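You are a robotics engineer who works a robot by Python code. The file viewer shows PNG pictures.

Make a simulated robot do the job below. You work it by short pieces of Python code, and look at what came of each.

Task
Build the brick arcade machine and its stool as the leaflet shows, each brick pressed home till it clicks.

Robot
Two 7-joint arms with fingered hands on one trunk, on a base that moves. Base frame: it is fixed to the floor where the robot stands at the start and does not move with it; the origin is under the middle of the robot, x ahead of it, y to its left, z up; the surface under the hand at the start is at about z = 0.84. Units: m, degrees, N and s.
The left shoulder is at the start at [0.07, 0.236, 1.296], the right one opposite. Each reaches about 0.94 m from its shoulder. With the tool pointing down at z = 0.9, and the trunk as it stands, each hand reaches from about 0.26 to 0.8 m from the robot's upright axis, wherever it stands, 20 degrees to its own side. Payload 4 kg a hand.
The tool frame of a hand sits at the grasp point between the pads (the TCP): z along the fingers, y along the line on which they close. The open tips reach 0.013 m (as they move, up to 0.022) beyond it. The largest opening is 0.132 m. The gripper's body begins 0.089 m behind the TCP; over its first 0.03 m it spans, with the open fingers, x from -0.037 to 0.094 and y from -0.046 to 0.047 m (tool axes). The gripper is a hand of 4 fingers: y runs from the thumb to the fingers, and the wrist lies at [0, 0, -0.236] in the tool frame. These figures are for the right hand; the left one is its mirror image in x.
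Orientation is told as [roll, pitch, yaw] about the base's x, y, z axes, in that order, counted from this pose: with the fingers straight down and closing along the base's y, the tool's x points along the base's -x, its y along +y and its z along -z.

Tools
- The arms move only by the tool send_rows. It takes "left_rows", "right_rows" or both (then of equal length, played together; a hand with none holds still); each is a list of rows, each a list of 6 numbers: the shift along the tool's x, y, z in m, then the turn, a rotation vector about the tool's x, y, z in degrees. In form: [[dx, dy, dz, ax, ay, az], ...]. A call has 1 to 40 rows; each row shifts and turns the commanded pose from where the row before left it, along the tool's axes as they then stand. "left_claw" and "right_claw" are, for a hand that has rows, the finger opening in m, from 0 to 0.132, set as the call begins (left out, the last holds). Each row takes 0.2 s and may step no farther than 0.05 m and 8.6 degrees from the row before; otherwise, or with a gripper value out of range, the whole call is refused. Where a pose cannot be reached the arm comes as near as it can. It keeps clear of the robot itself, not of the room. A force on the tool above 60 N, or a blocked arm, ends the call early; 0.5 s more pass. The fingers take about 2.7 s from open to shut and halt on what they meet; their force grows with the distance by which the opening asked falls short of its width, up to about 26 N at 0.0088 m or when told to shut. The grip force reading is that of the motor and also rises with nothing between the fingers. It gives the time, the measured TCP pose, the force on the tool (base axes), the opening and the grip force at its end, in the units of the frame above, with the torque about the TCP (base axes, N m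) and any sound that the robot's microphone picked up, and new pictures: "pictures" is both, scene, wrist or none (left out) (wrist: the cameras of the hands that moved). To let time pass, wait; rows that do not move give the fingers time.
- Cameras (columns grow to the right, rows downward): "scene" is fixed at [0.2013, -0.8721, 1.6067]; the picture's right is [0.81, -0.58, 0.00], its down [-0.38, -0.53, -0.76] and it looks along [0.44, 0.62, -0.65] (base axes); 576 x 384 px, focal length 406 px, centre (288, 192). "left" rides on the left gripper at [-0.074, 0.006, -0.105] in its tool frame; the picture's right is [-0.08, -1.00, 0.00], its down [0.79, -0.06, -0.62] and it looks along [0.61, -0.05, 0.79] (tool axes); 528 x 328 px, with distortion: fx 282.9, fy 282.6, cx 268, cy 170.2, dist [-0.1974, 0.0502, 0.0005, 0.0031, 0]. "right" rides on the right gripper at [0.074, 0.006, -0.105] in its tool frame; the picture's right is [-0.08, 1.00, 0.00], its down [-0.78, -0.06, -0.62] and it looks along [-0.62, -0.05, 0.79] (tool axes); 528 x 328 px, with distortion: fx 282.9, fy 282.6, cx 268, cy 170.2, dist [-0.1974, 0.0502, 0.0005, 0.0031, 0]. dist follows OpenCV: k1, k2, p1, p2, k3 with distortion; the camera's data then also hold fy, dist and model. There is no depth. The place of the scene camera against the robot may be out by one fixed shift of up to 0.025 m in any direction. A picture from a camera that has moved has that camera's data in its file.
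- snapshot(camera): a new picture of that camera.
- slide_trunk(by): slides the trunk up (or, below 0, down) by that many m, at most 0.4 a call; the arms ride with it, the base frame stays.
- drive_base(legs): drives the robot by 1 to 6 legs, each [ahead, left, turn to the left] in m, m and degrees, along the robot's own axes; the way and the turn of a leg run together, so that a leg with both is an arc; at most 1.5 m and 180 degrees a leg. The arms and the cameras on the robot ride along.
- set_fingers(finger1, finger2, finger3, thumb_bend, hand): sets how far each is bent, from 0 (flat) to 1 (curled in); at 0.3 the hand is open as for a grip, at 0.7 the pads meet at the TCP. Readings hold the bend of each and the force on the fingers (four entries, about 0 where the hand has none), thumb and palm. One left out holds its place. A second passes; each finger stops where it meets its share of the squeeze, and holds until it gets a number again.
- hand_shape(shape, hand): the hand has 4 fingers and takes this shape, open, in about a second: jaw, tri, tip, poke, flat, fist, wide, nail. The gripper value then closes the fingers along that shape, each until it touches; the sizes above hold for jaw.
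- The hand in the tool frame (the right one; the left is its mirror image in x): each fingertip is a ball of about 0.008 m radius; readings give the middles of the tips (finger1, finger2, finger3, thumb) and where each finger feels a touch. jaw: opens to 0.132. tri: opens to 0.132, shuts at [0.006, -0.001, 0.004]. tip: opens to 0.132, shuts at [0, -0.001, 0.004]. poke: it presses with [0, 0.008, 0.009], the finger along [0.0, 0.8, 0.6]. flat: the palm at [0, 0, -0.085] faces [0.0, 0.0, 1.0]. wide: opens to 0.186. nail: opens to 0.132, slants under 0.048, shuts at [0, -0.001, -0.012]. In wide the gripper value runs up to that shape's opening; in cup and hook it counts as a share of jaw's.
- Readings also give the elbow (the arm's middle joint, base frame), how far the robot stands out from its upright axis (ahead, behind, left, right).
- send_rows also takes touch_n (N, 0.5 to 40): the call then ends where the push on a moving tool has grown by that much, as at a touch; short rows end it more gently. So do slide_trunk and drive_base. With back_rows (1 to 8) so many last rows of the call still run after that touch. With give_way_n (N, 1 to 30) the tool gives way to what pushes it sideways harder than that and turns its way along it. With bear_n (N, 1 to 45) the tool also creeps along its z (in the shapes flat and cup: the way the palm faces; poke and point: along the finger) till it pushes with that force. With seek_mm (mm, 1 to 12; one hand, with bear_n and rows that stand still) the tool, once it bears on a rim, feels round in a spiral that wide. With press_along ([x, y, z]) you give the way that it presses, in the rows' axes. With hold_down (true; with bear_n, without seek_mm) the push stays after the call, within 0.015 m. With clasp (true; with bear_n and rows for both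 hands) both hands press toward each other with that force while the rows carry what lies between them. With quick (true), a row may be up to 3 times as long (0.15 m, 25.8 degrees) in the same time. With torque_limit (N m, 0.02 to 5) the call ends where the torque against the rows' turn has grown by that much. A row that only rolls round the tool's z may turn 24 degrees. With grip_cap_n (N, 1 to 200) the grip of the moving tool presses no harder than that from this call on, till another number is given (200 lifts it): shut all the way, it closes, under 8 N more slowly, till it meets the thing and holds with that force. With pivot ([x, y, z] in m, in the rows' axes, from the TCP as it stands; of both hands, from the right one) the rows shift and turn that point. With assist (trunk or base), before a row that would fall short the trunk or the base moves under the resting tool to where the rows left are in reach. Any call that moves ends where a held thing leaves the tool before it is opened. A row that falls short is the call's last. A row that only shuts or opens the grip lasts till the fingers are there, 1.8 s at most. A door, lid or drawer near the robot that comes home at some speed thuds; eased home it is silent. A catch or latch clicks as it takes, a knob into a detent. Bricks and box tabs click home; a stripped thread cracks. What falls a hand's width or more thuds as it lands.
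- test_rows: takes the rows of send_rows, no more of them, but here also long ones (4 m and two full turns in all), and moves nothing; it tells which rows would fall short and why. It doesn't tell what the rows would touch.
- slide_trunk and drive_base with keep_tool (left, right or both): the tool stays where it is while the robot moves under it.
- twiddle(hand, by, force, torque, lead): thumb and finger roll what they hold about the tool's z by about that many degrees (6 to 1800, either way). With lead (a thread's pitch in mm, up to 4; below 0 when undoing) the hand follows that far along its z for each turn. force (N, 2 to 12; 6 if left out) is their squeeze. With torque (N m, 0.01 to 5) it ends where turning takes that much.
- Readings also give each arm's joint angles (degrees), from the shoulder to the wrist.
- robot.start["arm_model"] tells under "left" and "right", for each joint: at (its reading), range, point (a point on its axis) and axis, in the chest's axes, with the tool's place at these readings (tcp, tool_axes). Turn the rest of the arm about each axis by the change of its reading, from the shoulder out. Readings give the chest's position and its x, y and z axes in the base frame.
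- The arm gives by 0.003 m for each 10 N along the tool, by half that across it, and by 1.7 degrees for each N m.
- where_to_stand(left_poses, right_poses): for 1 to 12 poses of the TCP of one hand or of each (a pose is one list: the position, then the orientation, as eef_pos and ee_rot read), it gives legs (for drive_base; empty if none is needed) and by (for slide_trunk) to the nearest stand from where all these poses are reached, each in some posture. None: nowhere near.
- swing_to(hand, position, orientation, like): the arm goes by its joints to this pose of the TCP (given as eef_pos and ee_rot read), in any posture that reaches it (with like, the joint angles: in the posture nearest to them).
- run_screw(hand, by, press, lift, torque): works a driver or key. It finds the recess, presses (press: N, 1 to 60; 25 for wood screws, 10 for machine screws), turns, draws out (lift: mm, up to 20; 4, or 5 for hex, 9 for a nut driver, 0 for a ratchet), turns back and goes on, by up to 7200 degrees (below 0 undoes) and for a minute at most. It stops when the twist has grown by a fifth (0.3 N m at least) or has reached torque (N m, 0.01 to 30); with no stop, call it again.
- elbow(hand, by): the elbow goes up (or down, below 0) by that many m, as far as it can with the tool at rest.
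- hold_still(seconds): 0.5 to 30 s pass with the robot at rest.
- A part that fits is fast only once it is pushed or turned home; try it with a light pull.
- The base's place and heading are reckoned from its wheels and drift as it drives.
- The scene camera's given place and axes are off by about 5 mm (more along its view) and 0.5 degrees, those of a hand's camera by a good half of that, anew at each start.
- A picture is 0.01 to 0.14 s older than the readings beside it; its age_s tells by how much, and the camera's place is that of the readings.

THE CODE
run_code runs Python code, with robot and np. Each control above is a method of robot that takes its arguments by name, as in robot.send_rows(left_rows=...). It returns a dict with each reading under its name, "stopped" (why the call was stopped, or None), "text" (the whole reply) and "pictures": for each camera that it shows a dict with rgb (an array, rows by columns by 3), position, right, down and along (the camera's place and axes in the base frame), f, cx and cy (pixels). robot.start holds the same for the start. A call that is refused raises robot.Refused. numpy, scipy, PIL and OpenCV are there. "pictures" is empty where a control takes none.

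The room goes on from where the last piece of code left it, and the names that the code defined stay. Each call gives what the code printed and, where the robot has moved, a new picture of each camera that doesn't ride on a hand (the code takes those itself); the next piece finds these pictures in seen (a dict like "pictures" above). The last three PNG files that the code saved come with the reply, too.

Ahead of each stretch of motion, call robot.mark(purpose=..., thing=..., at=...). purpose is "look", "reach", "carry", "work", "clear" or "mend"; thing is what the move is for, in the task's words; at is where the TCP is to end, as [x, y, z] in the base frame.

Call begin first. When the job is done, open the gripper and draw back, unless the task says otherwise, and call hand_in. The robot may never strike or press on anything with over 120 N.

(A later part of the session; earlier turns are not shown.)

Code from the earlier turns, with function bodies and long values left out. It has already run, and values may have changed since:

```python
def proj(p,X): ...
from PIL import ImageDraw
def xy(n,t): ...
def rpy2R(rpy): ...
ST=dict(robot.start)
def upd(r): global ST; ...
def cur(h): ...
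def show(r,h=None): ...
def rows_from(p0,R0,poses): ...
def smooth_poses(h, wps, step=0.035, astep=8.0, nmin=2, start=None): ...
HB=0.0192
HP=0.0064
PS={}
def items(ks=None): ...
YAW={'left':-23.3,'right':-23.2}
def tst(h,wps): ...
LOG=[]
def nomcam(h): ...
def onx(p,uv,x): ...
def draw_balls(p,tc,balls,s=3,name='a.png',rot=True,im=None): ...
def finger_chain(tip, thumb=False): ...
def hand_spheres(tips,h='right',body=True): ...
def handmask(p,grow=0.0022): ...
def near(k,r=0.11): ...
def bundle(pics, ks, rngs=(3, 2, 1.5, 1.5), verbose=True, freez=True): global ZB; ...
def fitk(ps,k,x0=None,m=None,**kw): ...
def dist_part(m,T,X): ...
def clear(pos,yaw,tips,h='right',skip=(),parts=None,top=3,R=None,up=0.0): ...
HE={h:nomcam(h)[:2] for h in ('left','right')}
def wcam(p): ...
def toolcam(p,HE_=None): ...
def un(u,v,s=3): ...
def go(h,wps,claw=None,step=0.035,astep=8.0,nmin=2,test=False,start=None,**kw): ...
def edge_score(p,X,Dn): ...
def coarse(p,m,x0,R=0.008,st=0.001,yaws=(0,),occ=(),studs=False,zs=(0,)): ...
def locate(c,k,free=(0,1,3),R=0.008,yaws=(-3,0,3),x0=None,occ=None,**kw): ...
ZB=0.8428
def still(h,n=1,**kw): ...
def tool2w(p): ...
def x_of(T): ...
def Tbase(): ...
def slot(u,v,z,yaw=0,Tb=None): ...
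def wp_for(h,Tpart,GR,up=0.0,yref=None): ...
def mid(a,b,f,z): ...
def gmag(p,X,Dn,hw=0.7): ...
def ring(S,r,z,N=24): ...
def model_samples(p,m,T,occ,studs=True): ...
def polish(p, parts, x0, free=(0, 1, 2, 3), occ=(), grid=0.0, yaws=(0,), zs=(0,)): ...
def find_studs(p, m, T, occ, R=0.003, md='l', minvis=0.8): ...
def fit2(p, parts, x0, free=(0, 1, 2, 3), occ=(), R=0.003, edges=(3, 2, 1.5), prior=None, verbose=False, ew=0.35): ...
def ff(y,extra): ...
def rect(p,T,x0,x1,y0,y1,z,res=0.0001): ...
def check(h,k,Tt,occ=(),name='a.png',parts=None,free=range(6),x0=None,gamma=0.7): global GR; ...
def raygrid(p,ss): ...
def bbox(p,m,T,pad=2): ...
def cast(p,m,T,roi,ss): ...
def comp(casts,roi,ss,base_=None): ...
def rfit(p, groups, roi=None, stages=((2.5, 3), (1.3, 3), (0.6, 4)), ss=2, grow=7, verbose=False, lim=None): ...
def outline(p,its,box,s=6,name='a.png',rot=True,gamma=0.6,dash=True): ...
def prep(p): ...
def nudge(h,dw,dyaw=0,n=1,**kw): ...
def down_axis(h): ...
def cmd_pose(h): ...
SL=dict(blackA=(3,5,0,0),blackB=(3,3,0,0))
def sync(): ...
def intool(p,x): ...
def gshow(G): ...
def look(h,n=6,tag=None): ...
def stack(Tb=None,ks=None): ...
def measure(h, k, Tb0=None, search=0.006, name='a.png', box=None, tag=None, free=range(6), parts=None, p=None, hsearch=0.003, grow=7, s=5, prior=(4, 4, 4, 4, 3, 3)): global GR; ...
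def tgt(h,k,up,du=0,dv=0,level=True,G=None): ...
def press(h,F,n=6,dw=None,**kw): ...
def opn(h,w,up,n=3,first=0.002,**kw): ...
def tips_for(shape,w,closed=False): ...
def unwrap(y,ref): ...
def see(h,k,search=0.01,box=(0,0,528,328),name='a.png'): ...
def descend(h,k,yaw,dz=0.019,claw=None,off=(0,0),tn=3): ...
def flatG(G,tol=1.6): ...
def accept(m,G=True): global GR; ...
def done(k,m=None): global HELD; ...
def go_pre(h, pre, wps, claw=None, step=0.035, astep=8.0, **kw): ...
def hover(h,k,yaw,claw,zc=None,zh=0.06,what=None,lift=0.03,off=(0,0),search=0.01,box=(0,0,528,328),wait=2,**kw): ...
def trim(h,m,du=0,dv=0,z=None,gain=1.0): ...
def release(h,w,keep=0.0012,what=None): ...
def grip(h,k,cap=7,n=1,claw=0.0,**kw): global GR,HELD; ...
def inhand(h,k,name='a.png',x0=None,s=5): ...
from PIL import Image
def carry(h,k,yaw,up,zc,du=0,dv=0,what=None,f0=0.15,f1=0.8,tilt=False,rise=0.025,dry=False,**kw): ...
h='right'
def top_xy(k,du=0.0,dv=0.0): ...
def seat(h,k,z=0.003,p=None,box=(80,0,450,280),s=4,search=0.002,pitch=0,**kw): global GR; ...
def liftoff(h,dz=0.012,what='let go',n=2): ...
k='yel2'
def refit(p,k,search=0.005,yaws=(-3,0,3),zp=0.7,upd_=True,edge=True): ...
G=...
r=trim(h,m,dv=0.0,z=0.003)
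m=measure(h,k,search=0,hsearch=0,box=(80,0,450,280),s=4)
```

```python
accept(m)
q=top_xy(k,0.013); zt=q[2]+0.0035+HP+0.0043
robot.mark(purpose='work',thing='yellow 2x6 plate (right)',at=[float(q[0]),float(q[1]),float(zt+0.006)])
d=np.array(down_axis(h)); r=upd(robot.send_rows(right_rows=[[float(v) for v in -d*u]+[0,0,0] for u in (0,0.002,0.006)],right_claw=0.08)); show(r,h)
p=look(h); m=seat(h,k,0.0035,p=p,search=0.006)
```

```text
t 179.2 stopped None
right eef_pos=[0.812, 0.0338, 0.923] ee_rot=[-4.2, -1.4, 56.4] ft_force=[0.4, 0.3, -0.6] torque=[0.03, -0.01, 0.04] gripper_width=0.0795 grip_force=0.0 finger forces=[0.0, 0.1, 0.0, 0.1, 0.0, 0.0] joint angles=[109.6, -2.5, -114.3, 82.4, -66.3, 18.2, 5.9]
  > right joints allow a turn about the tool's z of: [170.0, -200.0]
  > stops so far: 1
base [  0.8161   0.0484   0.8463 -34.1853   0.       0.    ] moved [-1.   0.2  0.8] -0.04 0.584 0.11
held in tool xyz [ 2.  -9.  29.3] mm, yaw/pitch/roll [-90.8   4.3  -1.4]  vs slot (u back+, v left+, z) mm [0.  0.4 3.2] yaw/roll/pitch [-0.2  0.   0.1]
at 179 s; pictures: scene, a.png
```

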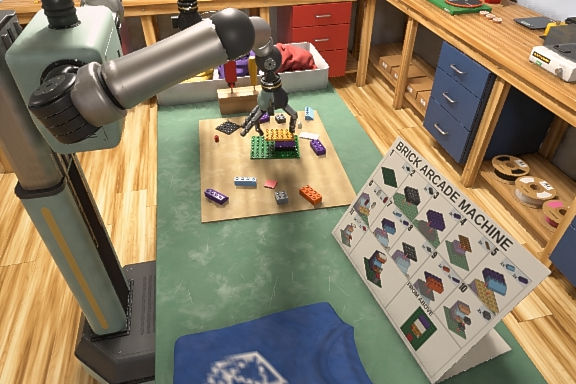

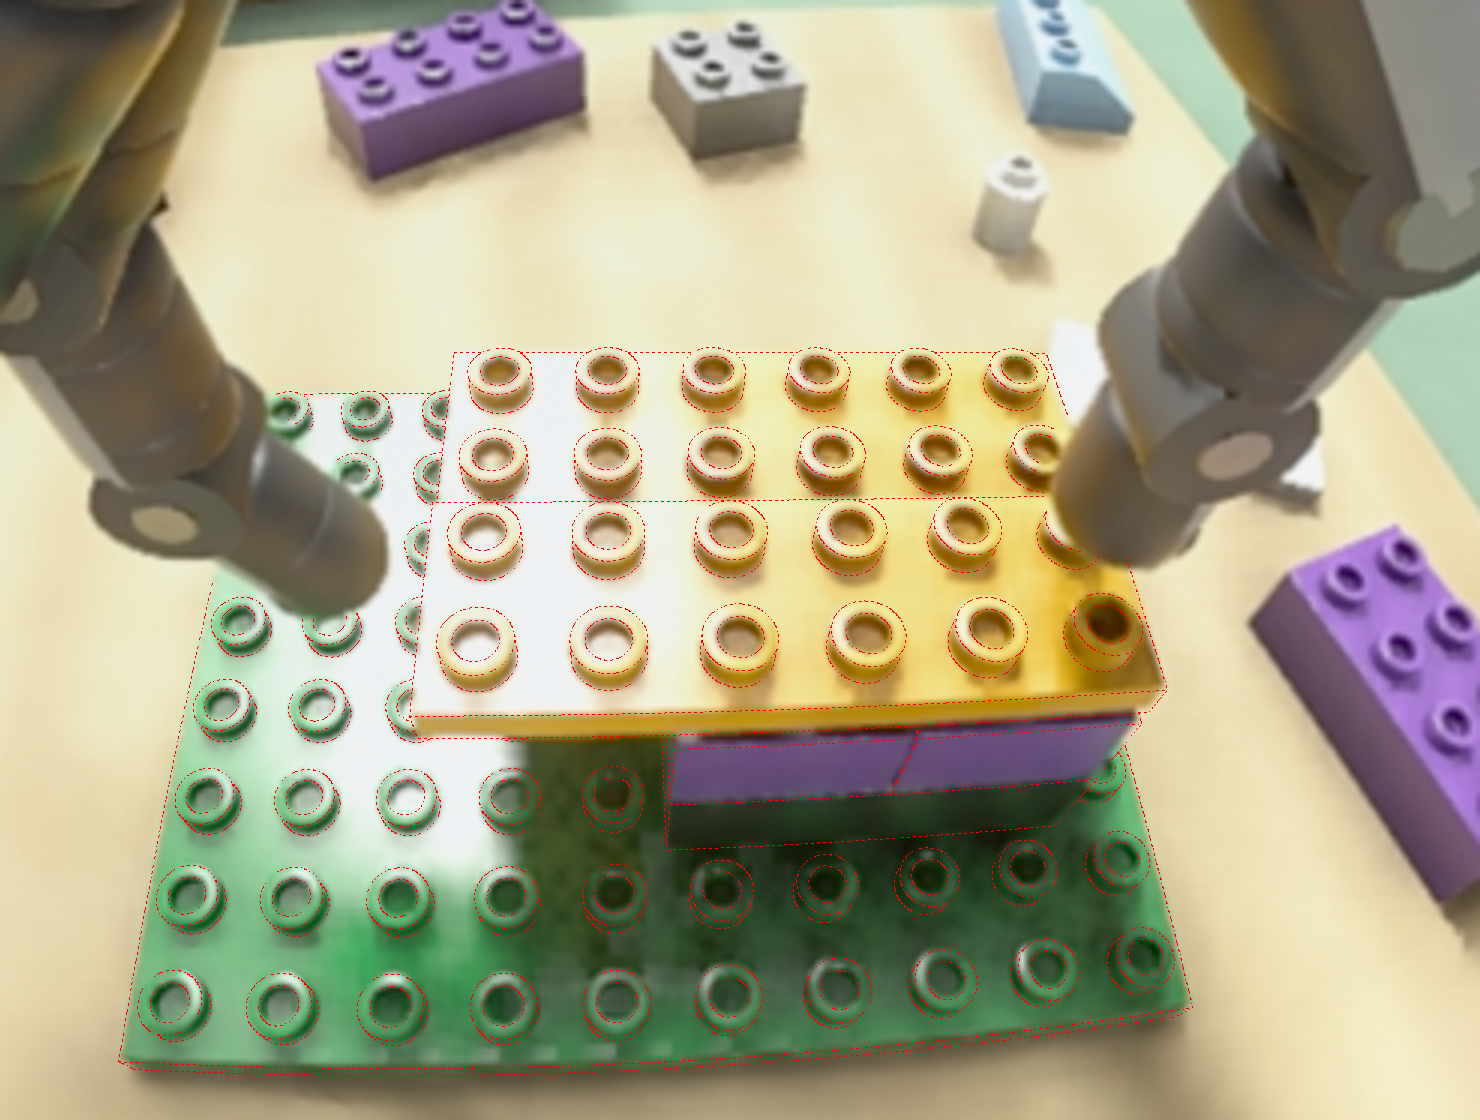

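```python
accept(m,G=False)
q=top_xy(k,0.009,-0.0005); zt=q[2]+0.0032+HP+0.0043
a=np.r_[cur(h)[0],YAW[h],-4.2,-1.4]; w=np.array([q[0],q[1],zt+0.019,PS['base'][3]+90,0,0])
r=go(h,[mid(a,w,0.3,zt+0.023),mid(a,w,0.8,zt+0.022),w],claw=0.004,step=0.004,astep=0.9); show(r,h); print(r[h+'_fingertips'])
if r[h+'_gripper_width']>0.008: r=still(h,1,claw=0.004); show(r,h)
r=press(h,32,10); print(r.get('right_touch'))
m=seat(h,k,0.0005,prior=(4,4,4,4,5,5))
```

```text
t 181.0 stopped None
right eef_pos=[0.8254, 0.022, 0.9239] ee_rot=[-0.3, 0.2, 56.0] ft_force=[-0.9, -0.8, 0.3] torque=[0.01, -0.01, 0.01] gripper_width=0.0364 grip_force=0.1 finger forces=[0.1, 0.1, 0.1, 0.0, 0.1, 0.0] joint angles=[109.7, -5.4, -117.9, 73.3, -66.7, 26.8, 0.3]
  > right joints allow a turn about the tool's z of: [180.0, -190.0]
  > stops so far: 1
[[0.023, 0.1022, -0.0121], [0.0005, 0.0236, 0.0052], [-0.0234, 0.1024, -0.0136], [0.0006, -0.0309, 0.0031]]
t 181.9 stopped None
right eef_pos=[0.8255, 0.0221, 0.924] ee_rot=[-0.3, 0.2, 56.0] ft_force=[0.3, 0.9, -0.1] torque=[0.01, 0.01, 0.0] gripper_width=0.0103 grip_force=0.1 finger forces=[0.1, 0.1, 0.0, 0.0, 0.1, 0.0] joint angles=[109.7, -5.4, -117.9, 73.3, -66.7, 26.8, 0.3]
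  > right joints allow a turn about the tool's z of: [180.0, -190.0]
  > stops so far: 1
t 184.3 stopped None
right eef_pos=[0.8279, 0.024, 0.9088] ee_rot=[-0.4, 0.0, 55.8] ft_force=[-3.1, -1.4, 30.2] torque=[-0.14, -0.04, -0.05] gripper_width=0.0078 grip_force=4.9 finger forces=[0.0, 16.6, 0.0, 0.0, 23.6, 0.0] joint angles=[107.6, -6.2, -118.8, 71.5, -65.8, 25.8, -0.1]
  > right joints allow a turn about the tool's z of: [180.0, -190.0]
  > heard: click
  > stops so far: 1
mean [-1.85, -0.91, 20.41] [[0.0239, 0.0831, 0.0024], [-0.0002, 0.0056, 0.0028], [-0.0229, 0.0822, 0.0007], [0.0003, -0.0068, 0.0]]
[None, [0.0005, 0.0038, 0.0087], None, [0.0011, -0.0075, 0.009]]
base [  0.8169   0.049    0.8455 -33.9677   0.       0.    ] moved [ 0.9  0.5 -0.8] 0.22 0.708 0.2
held in tool xyz [ 0.5  7.3 18.8] mm, yaw/pitch/roll [-89.5   0.9   0.6]  vs slot (u back+, v left+, z) mm [-0.2  0.9 -0.4] yaw/roll/pitch [0.3 0.6 0.5]
at 184 s; pictures: scene, a.png
```

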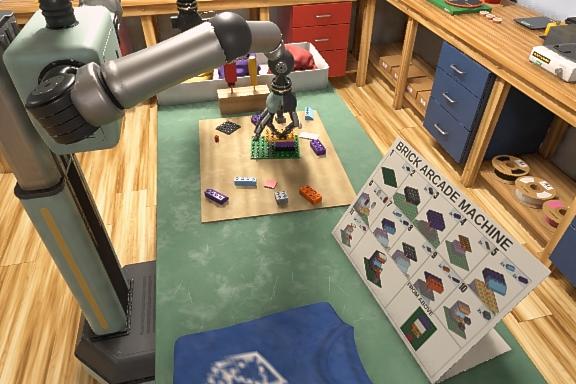

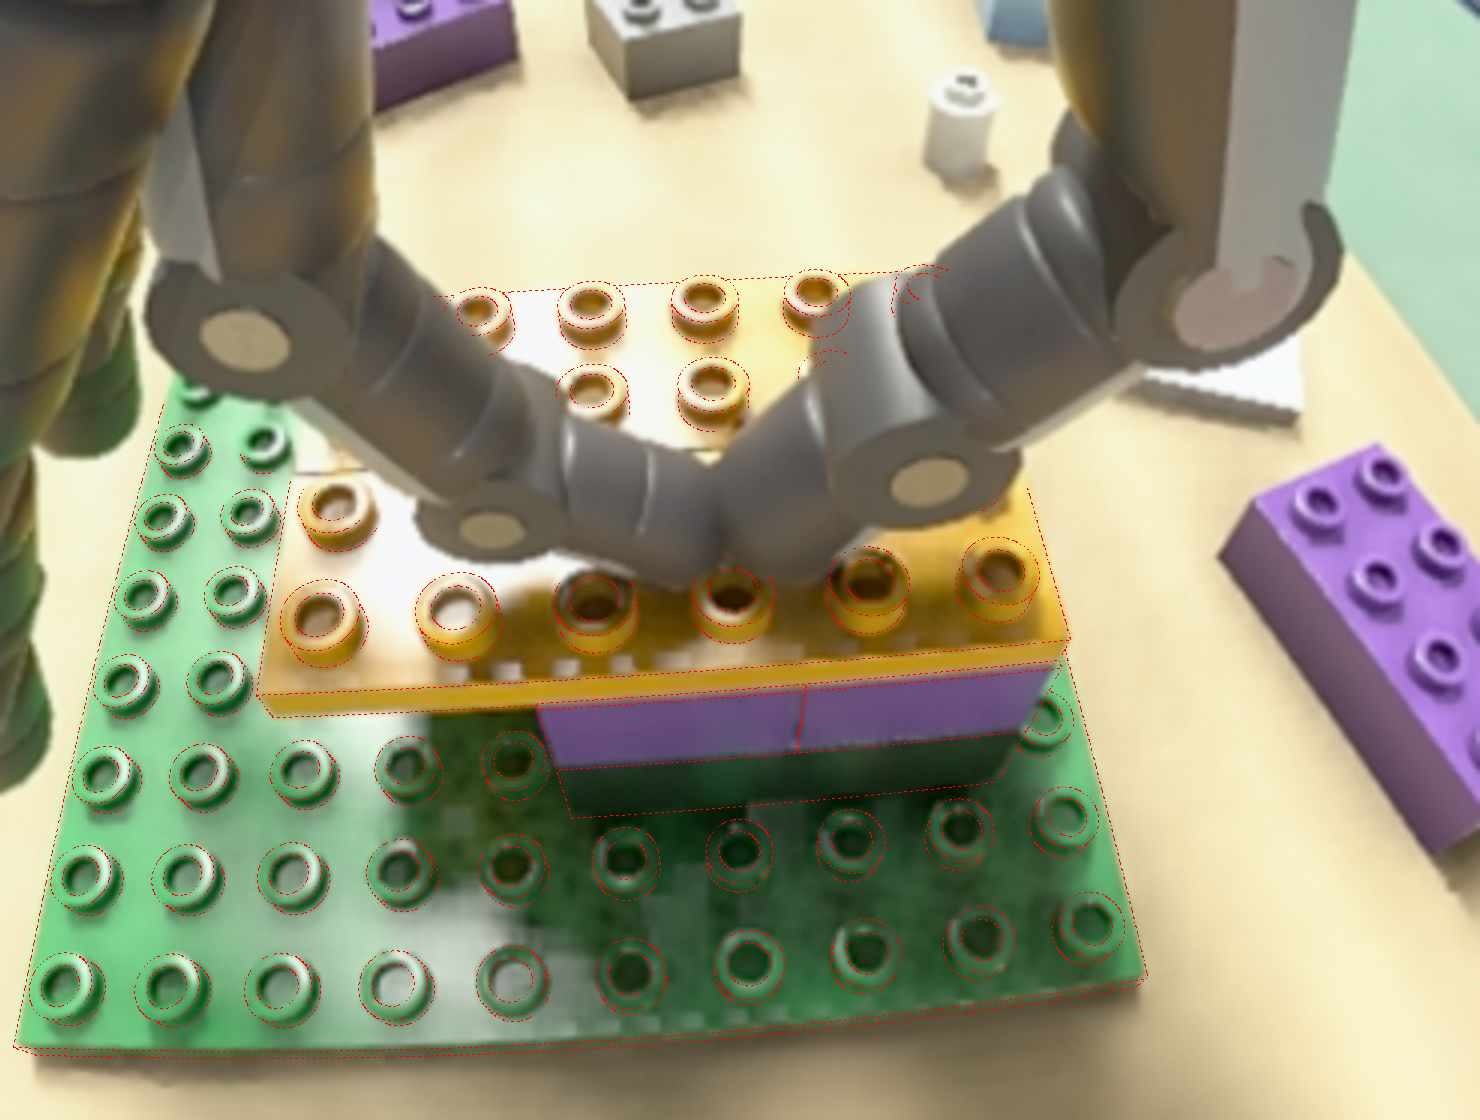

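```python
done(k,m)
Z5=2*HB+HP
SL.update(pur3=(2,4,Z5,90),bsl=(4,4,Z5,-90),rr=(6.5,2.5,Z5,0),wr=(6.5,5.5,Z5,0),pur4=(2,4,Z5+HB,90),blue14=(3.5,4,Z5+HB,90),blk44=(3,4,Z5+2*HB,0),
          psl=(2,4,Z5+2*HB+HP,90),orange=(4,4,Z5+2*HB+HP,90),grey1=(9,4,0,0),grey2=(9,4,HB,0),whitet=(4,4,Z5+3*HB+HP,90),redt=(9,4,2*HB,0))
P=PS['pur3']
for y in (-16,164): print(y,clear(np.r_[P[:2],ZB+0.02],y,tips_for('tip',0.076),h='left',skip=('pur3',)),clear(np.r_[P[:2],ZB+0.02],y,tips_for('tip',0.06,True),h='left',skip=('pur3',)))
tst('left',[[P[0],P[1],0.97,-16],[P[0],P[1],0.862,-16],[*top_xy('pur3')[:2],0.96,-34],[*top_xy('pur3')[:2],0.905,-34],[*PS['bsl'][:2],0.95,-43],[*PS['bsl'][:2],0.86,-43],[*top_xy('bsl')[:2],0.96,146],[*top_xy('bsl')[:2],0.905,146]])
```

```text
-16 [(np.float64(10.8), 'whitet', 1, 2), (np.float64(19.0), 'base', 0, 2), (np.float64(27.0), 'yel1', 0, 1)] [(np.float64(1.1), 'whitet', 2, 2), (np.float64(8.7), 'base', 0, 2), (np.float64(25.4), 'yel1', 0, 1)]
164 [(np.float64(9.9), 'whitet', 3, 2), (np.float64(38.8), 'base', 3, 2), (np.float64(48.4), 'yel1', 3, 0)] [(np.float64(15.4), 'whitet', 3, 2), (np.float64(41.1), 'base', 3, 2), (np.float64(48.4), 'yel1', 3, 0)]
['left hand would fall short: row 1, 2, 3, 4, 5, 8, 9, 10 (row 1: the arm would meet the other arm; short by 0.194 m and 3.0 degrees; the last pose is in reach with the trunk moved by -0.45 m; with assist the robot looks for a place from which the rows are in reach)']
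at 184 s; pictures: scene
```

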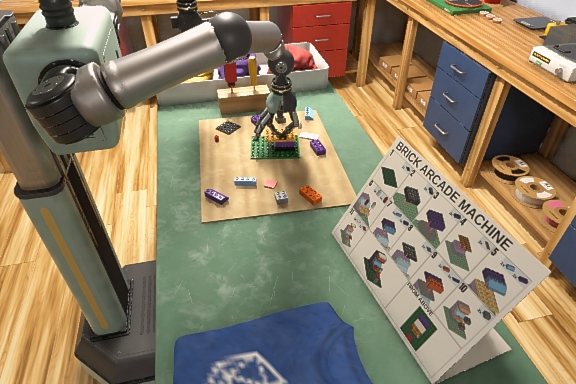

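```python
def plan_rows(h,wps,step=0.035,astep=8.0,start=None):
    p0,R0,poses,Q=smooth_poses(h,wps,step,astep,2,start); return rows_from(p0,R0,poses),Q
def go2(W,claw={},delay={},test=False,step=0.035,astep=8.0,extra=None,**kw):
    R={};Qs={}
    for hh,wps in W.items(): rows,Qs[hh]=plan_rows(hh,wps,step,astep); R[hh]=[[0.]*6]*delay.get(hh,0)+rows
    if extra:
        for hh,rows in extra.items(): R[hh]=R[hh]+rows
    n=max(len(v) for v in R.values()); a={hh+'_rows':v+[[0.]*6]*(n-len(v)) for hh,v in R.items()}
    if test:
        r=robot.test_rows(**a); print(n,'rows;',r['text']); return r
    assert n<=40,n
    for hh,v in claw.items(): a[hh+'_claw']=v
    r=upd(robot.send_rows(**a,**kw))
    for hh in W: YAW[hh]=unwrap(ST[hh+'_ee_rot'][2],Qs[hh][-1,3])
    return r
def long_rows(p,R,y,wps):
    rows=[]
    for w in wps:
        n=int(np.ceil(max(abs(w[3]-y)/90,1)))
        for i in range(1,n+1):
            q=p+(np.array(w[:3])-p)/(n-i+1); Q=rpy2R([0,0,y+(w[3]-y)*i/n]); rows+=rows_from(p,R,[(q,Q)]); p,R=q,Q
        y=w[3]
    return rows
def tst2(WL,WR):
    a=long_rows(*cur('left'),YAW['left'],WL); b=long_rows(*cur('right'),YAW['right'],WR); n=max(len(a),len(b))
    r=robot.test_rows(left_rows=a+[[0.]*6]*(n-len(a)),right_rows=b+[[0.]*6]*(n-len(b))); print([l for l in r['text'].split('\n') if 'fingertips' not in l])
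PARKR=[*xy(0.58,0.10)[:2],0.99,51]; print(PARKR)
tst2([[*cur('left')[0],-23.3],[P[0],P[1],0.97,-16],[P[0],P[1],0.862,-16],[*top_xy('pur3')[:2],0.96,-34],[*top_xy('pur3')[:2],0.905,-34],[*PS['bsl'][:2],0.95,-43],[*PS['bsl'][:2],0.86,-43],[*top_xy('bsl')[:2],0.96,146],[*top_xy('bsl')[:2],0.905,146],[*top_xy('wr')[:2],0.905,146]],[PARKR])
```

```text
[np.float64(0.5752272949903279), np.float64(-0.1245534387245502), 0.99, 51]
['every row is in reach']
at 184 s; pictures: scene
```

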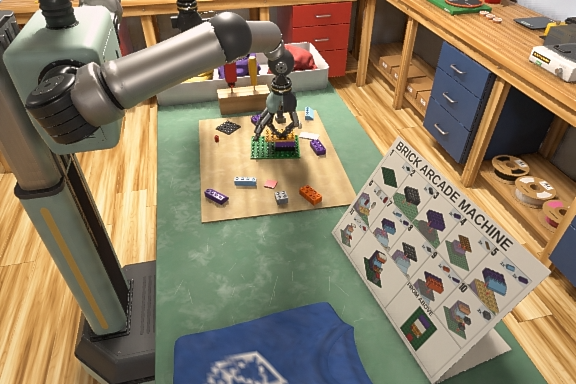

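```python
liftoff('right',0.012,'yellow 2x6 plate (right)')
k='pur3'; P=PS[k]
robot.mark(purpose='reach',thing='purple 2x4 brick (step 5)',at=[float(P[0]),float(P[1]),ZB+0.02])
r=upd(robot.hand_shape(shape='tip',hand='left'))
a=np.r_[cur('left')[0],YAW['left'],0,0]; w=np.array([P[0],P[1],ZB+0.06,-16,0,0]); b=np.r_[cur('right')[0],YAW['right'],0,0]; wr_=np.r_[PARKR,0,0]
W={'left':[mid(a,w,0.45,1.03),mid(a,w,0.9,0.96),w],'right':[mid(b,wr_,0.08,b[2]+0.025),mid(b,wr_,0.5,0.985),wr_]}
r=go2(W,delay={'left':2},test=True)
if 'every row' in r['text']:
    r=go2(W,claw={'left':0.077,'right':0.076},delay={'left':2}); show(r)
    h='left'; p=look(h,tag='see '+k); print(r['left_fingertips'])
    refit(p,k,0.01); refit(p,'whitet',0.008)
    outline(wcam(p),items([j for j in PS]),(0,0,528,328),3,'a.png',gamma=0.8,rot=False)
```

```text
t 185.4 stopped stopped in row 2 (right hand): the held thing left the tool; the commanded pose is now the measured one
right eef_pos=[0.8277, 0.0223, 0.9201] ee_rot=[0.3, 0.1, 55.9] ft_force=[0.4, 0.1, -0.3] torque=[-0.01, 0.02, 0.01] gripper_width=0.0026 grip_force=0.1 finger forces=[0.0, 0.1, 0.0, 0.1, 0.1, 0.1] joint angles=[108.9, -5.8, -117.8, 72.2, -67.0, 26.9, -0.3]
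  > right joints allow a turn about the tool's z of: [180.0, -190.0]
  > stops so far: 1
  > stopped in row 2 (right hand): the held thing left the tool; the commanded pose is now the measured one
17 rows; every row is in reach
left fingertips at the last pose, as now bent (base frame): [[0.975, 0.046, 0.913], [0.945, 0.026, 0.898], [0.931, 0.058, 0.913], [0.904, -0.118, 0.899]]
right fingertips at the last pose, as now bent (base frame): [[0.481, -0.076, 1.0], [0.567, -0.117, 0.984], [0.51, -0.041, 1.0], [0.584, -0.13, 0.985]]
t 190.9 stopped None
left eef_pos=[0.9245, -0.0442, 0.9037] ee_rot=[-0.1, -0.1, -16.1] ft_force=[-0.8, -0.1, 0.3] torque=[0.0, -0.02, -0.01] gripper_width=0.0766 grip_force=0.0 finger forces=[0.0, 0.0, 0.1, 0.0, 0.0, 0.0] joint angles=[103.8, -7.5, -133.3, 45.7, -64.1, 40.3, -115.3]
right eef_pos=[0.5774, -0.1228, 0.9902] ee_rot=[0.0, 0.0, 51.0] ft_force=[-0.6, -0.9, 0.2] torque=[0.01, 0.01, 0.02] gripper_width=0.0767 grip_force=0.0 finger forces=[0.0, 0.0, 0.0, 0.1, 0.0, 0.0] joint angles=[127.5, 40.9, -114.3, 134.8, -71.4, 20.3, 16.9]
  > left joints allow a turn about the tool's z of: [70.0, -310.0]
  > right joints allow a turn about the tool's z of: [150.0, -190.0]
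  > stops so far: 1
[[-0.023, 0.1026, -0.011], [-0.0003, 0.0462, 0.0057], [0.0222, 0.1014, -0.0116], [-0.0003, -0.0484, 0.0025]]
pur3 edge [ 0.9226 -0.0408  0.8428 73.3793] render [ 0.9221 -0.0406  0.8417 73.5688] moved [-3.3  2.9 -1.1] 0.481 0.16 | in tool xyz [ 3.4  2.9 61.9] mm, yaw/pitch/roll [89.7 -0.1  0.1]
whitet edge [  0.9486   0.0362   0.8428 -54.1601] render [  0.9487   0.036    0.8428 -53.9908] moved [-3.6 -0.2 -0. ] 0.591 0.09 | in tool xyz [-0.9 83.8 60.8] mm, yaw/pitch/roll [-37.9   0.1   0. ]
at 191 s; pictures: scene, a.png
```

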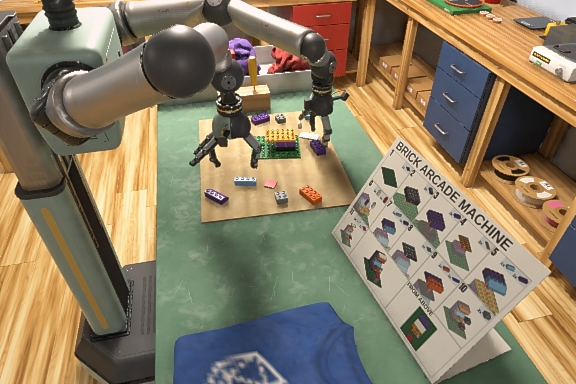

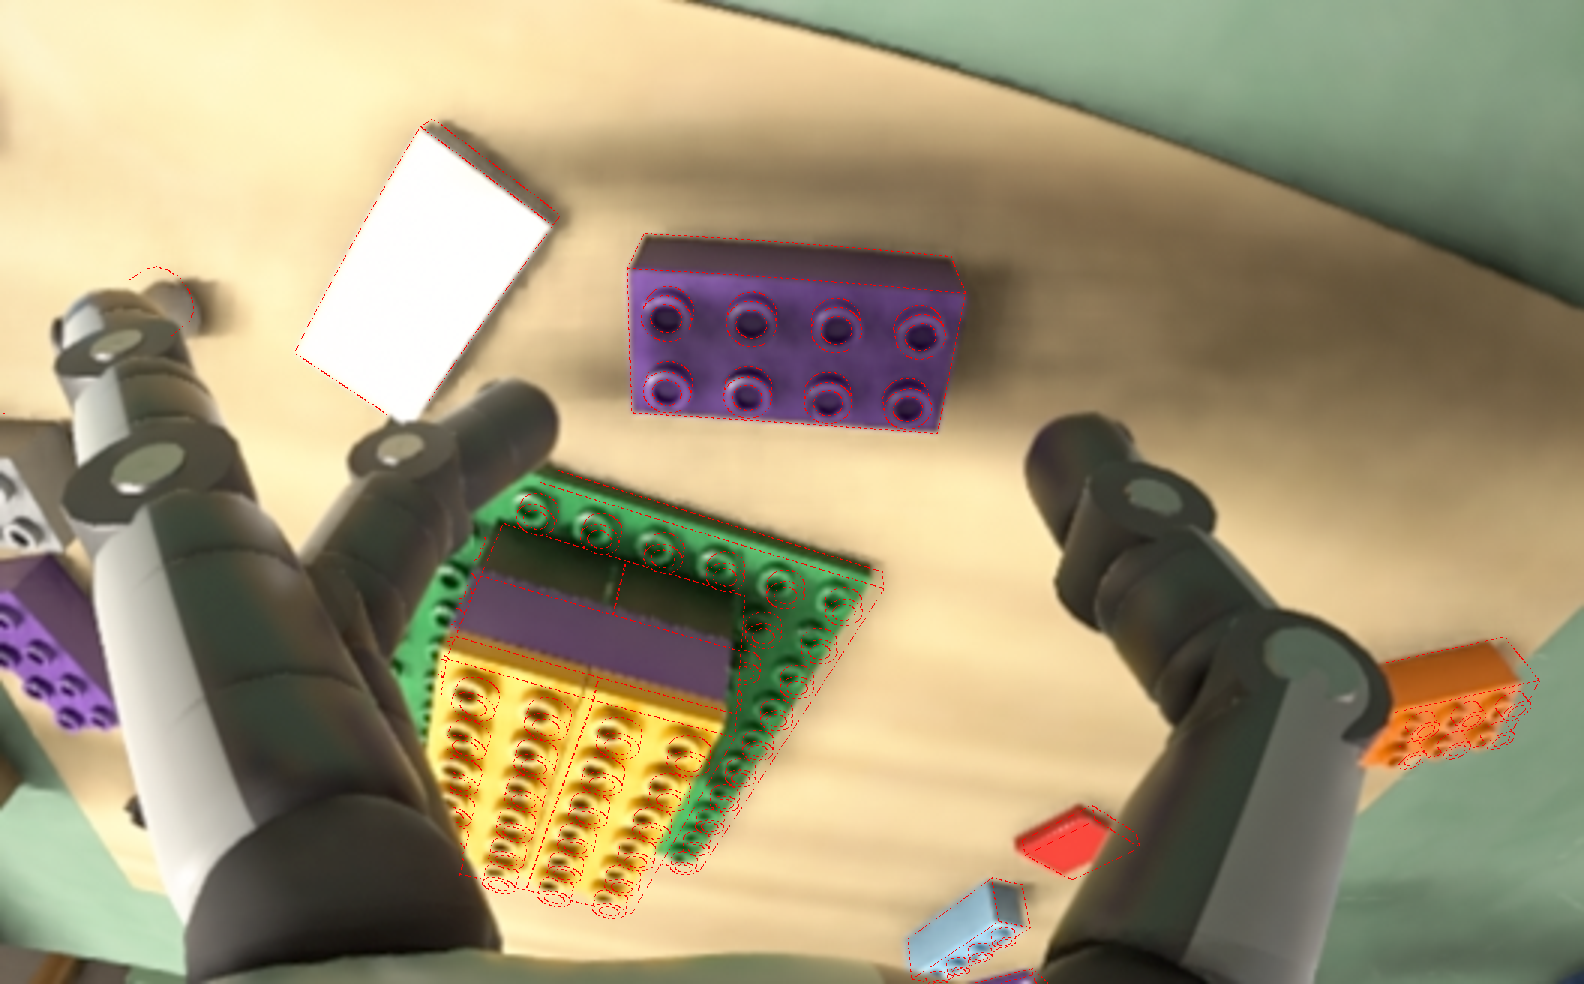

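```python
def tipcheck(p,s=6,box=None):
    tc=toolcam(p); im=Image.fromarray((255*(p['rgb']/255.)**0.6).astype(np.uint8)); out=[]
    for i,rad in ((1,0.008),(3,0.0088)):
        c=p['tips'][i]; v=c-tc['position']; dn=np.linalg.norm(v); v/=dn; a=np.cross(v,[1,0,0]); a/=np.linalg.norm(a); b=np.cross(v,a); th=np.linspace(0,2*np.pi,60)
        uv=proj(tc,c+rad*(np.outer(np.cos(th),a)+np.outer(np.sin(th),b))); u0,v0=np.round(uv.mean(0)).astype(int)-35
        cr=im.crop((u0,v0,u0+70,v0+70)).resize((70*s,70*s),Image.BICUBIC); d=ImageDraw.Draw(cr)
        for u,vv in uv: x,y=(u-u0+.5)*s,(vv-v0+.5)*s; d.ellipse([x-1,y-1,x+1,y+1],fill=(255,0,0))
        out.append(cr)
    return out
A=tipcheck(p); B=tipcheck([q for q in LOG if q['hand']=='right' and q['tag']=='see yel2'][0])
im=Image.new('RGB',(840,840))
for j,c_ in enumerate(A+B): im.paste(c_,(420*(j%2),420*(j//2)))
im.save('a.png')
mb=measure(h,None,p=p,search=0.005,box=(110,140,320,328),name='b.png')
```

```text
base [  0.8168   0.0513   0.8415 -33.5178   0.       0.    ] moved [-0.2  2.4 -4. ] 0.45 0.437 0.03
at 191 s; pictures: a.png, b.png
```

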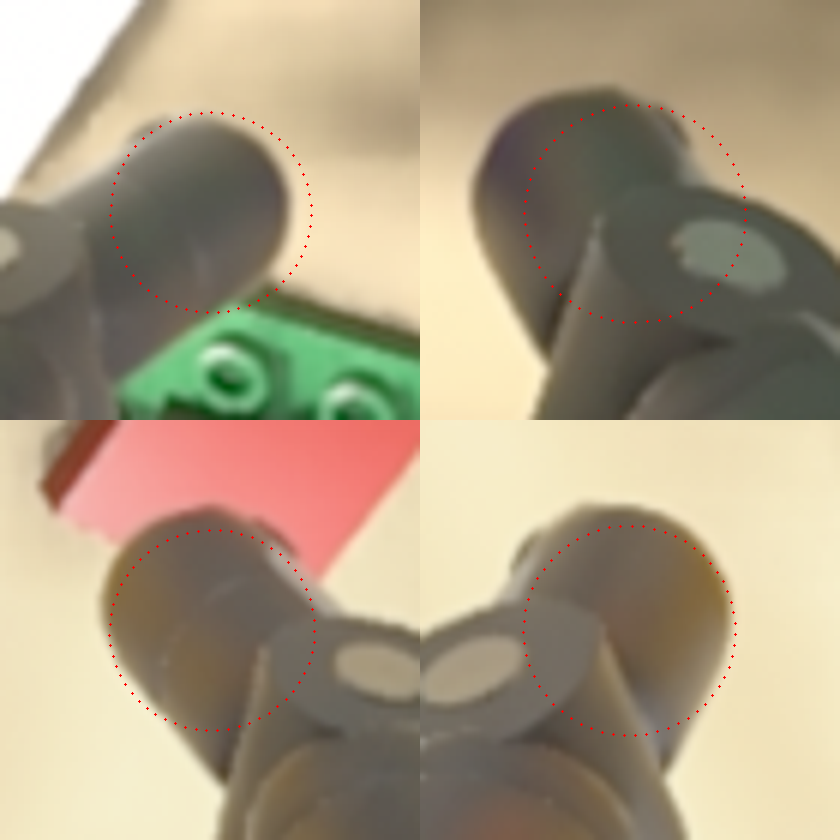

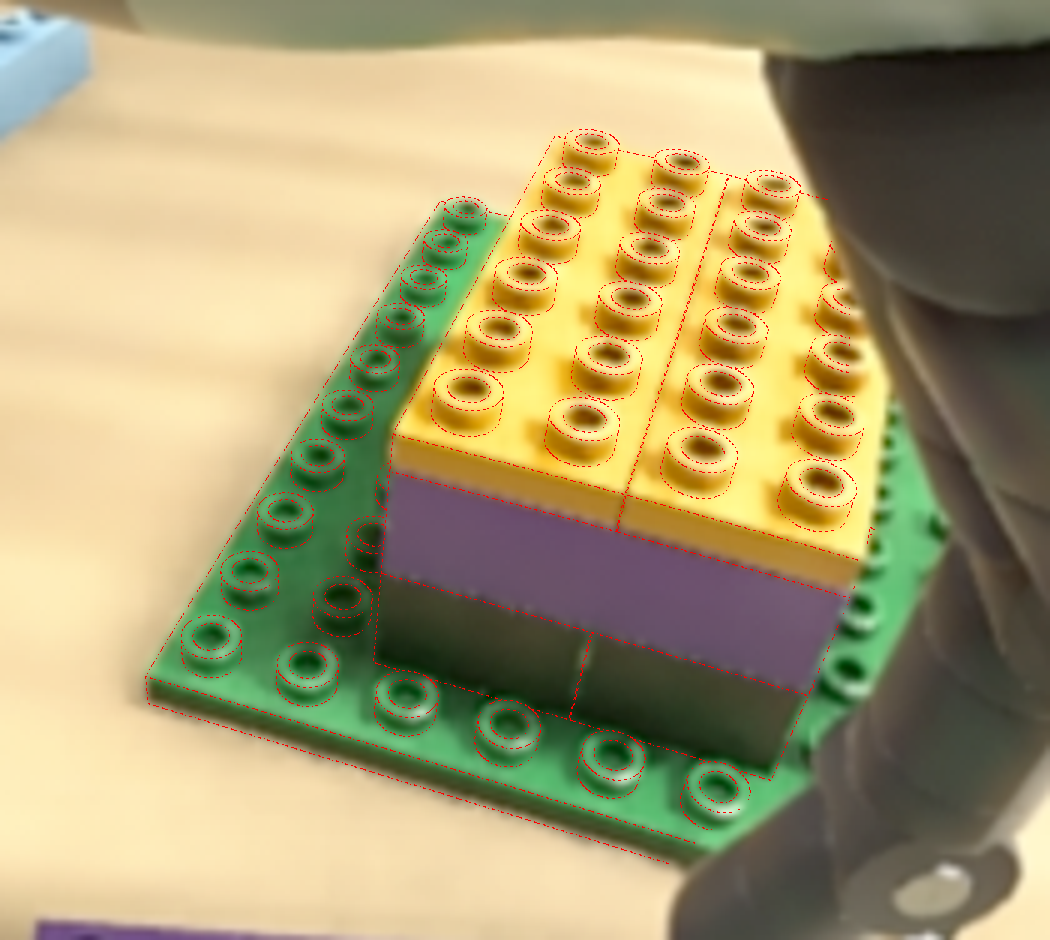

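```python
HE['left']=(HE['left'][0]+np.array([-0.001,-0.003,-0.0018]),HE['left'][1])
refit(p,k,0.004); refit(p,'whitet',0.004)
r,p,G=descend(h,k,PS[k][3]-90,dz=0.0195)
```

```text
pur3 edge [ 0.9214 -0.0436  0.8417 73.3553] render [ 0.9218 -0.0437  0.8428 73.5795] moved [-0.2 -3.1  1.1] 0.474 0.03 | in tool xyz [ 2.8 -0.2 60.9] mm, yaw/pitch/roll [89.7 -0.1  0.1]
whitet edge [  0.9483   0.0339   0.8428 -54.0657] render [  0.9487   0.0332   0.8439 -53.9749] moved [ 0.  -2.8  1.1] 0.573 0.06 | in tool xyz [-1.7 81.2 59.7] mm, yaw/pitch/roll [-37.9   0.1   0. ]
t 193.0 stopped None
left eef_pos=[0.9221, -0.0432, 0.8603] ee_rot=[0.0, 0.0, -16.2] ft_force=[0.0, 0.0, -0.1] torque=[-0.02, 0.02, 0.04] gripper_width=0.0766 grip_force=0.1 finger forces=[0.0, 0.0, 0.0, 0.1, 0.0, 0.1] joint angles=[99.5, -8.0, -134.3, 44.2, -61.4, 38.0, -114.3]
  > left joints allow a turn about the tool's z of: [70.0, -310.0]
  > stops so far: 1
pur3 edge [ 0.9219 -0.0429  0.8428 73.3844] render [ 0.9213 -0.0427  0.8421 73.3706] moved [-0.5  1.  -0.7] 0.562 0.06
    in tool xyz [ 0.9  0.3 18.2] mm, yaw/pitch/roll [89.6  0.   0. ]
at 193 s; pictures: scene, b.png
```

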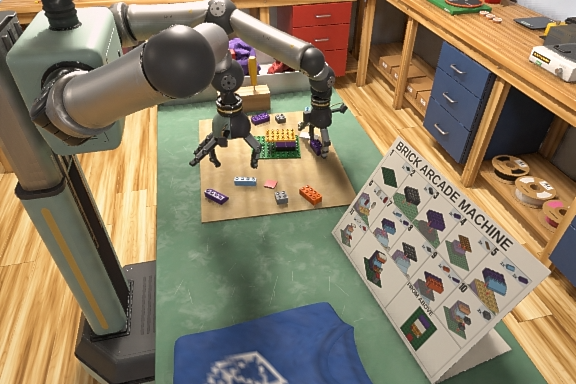

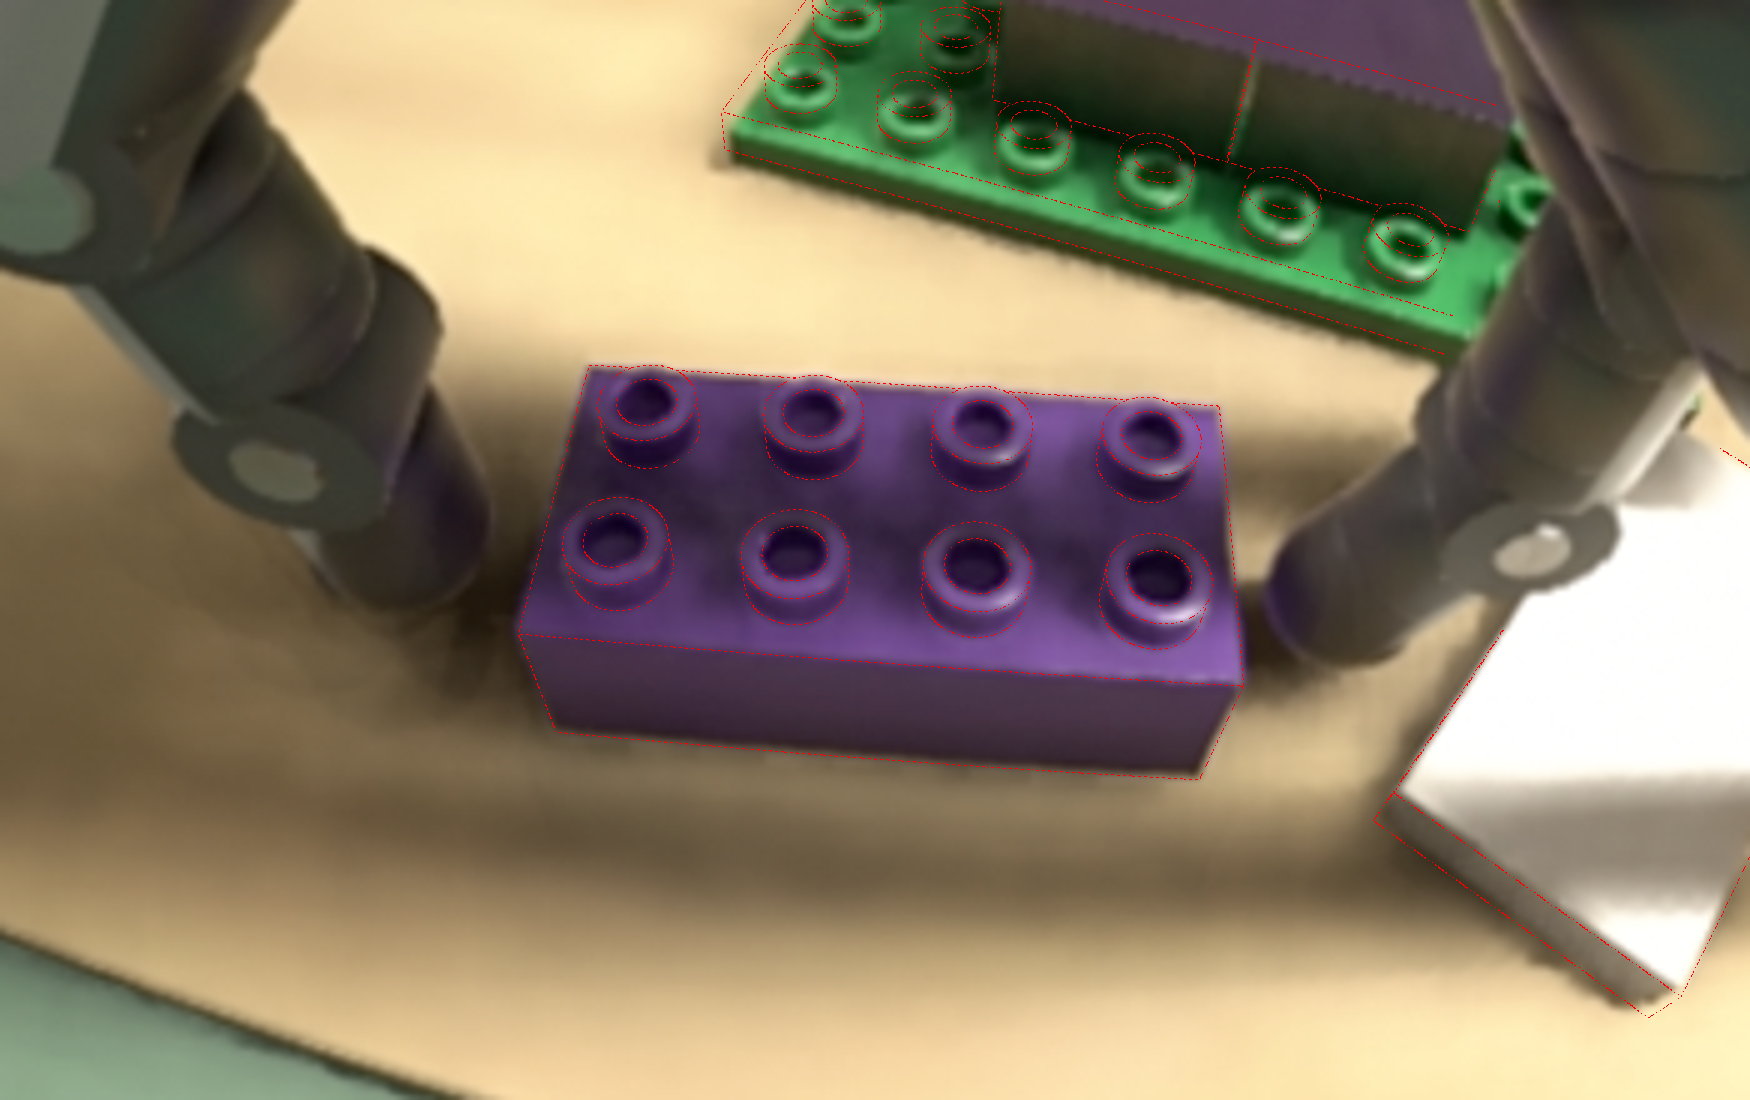

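```python
r=grip(h,k,cap=7)
PS['base'][:4]=[0.8164,0.0487,0.8432,-33.8]; sync()
if 0.05<r[h+'_gripper_width']<0.07:
    r=carry(h,k,-34,0.012,0.945,what='purple 2x4 brick (step 5)',rise=0.04,f0=0.2,f1=0.75)
    if not r['stopped']: m=measure(h,k,box=(100,0,430,328),s=4)
```

```text
t 194.5 stopped None
left eef_pos=[0.922, -0.0432, 0.8603] ee_rot=[0.0, 0.0, -16.2] ft_force=[-0.3, 0.1, -0.2] torque=[0.06, 0.01, -0.01] gripper_width=0.0587 grip_force=6.9 finger forces=[0.0, 5.9, 0.0, 0.0, 6.0, 0.0] joint angles=[99.5, -8.0, -134.2, 44.3, -61.4, 37.9, -114.3]
  > left joints allow a turn about the tool's z of: [70.0, -310.0]
  > stops so far: 1
[[-0.0224, 0.0934, -0.0042], [-0.0002, 0.0363, 0.0051], [0.0234, 0.0932, -0.0035], [0.0003, -0.0393, 0.004]] [None, [0.0006, 0.0313, 0.0055], None, [0.0002, -0.0322, 0.0041]]
gripped in tool xyz [ 0.7 -1.1 18.1] mm, yaw/pitch/roll [89.8  0.   0. ] 0.532
to [  0.8575   0.0225   0.9245 -33.5879   0.       0.    ]
t 196.4 stopped None
left eef_pos=[0.8585, 0.0232, 0.9271] ee_rot=[0.0, 0.1, -33.6] ft_force=[0.6, 0.7, -0.8] torque=[-0.01, -0.03, -0.02] gripper_width=0.0713 grip_force=7.3 finger forces=[0.0, 6.7, 0.0, 0.0, 6.5, 0.1] joint angles=[111.8, 11.1, -121.3, 82.2, -66.1, 24.6, -119.9]
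  > left joints allow a turn about the tool's z of: [60.0, -300.0]
  > stops so far: 1
[[-0.0228, 0.0782, 0.0035], [-0.0002, 0.0363, 0.0051], [0.0225, 0.0783, 0.0037], [0.0003, -0.0393, 0.004]]
base [  0.8174   0.0494   0.8423 -33.5369   0.       0.    ] moved [ 1.   0.7 -0.9] 0.26 0.632 0.05
held in tool xyz [ 0.2 -1.  17.8] mm, yaw/pitch/roll [89.7  0.6 -1. ]  vs slot (u back+, v left+, z) mm [ 0.5 -0.2 15.8] yaw/roll/pitch [-0.3 -0.6 -0.9]
at 196 s; pictures: scene, b.png, a.png
```

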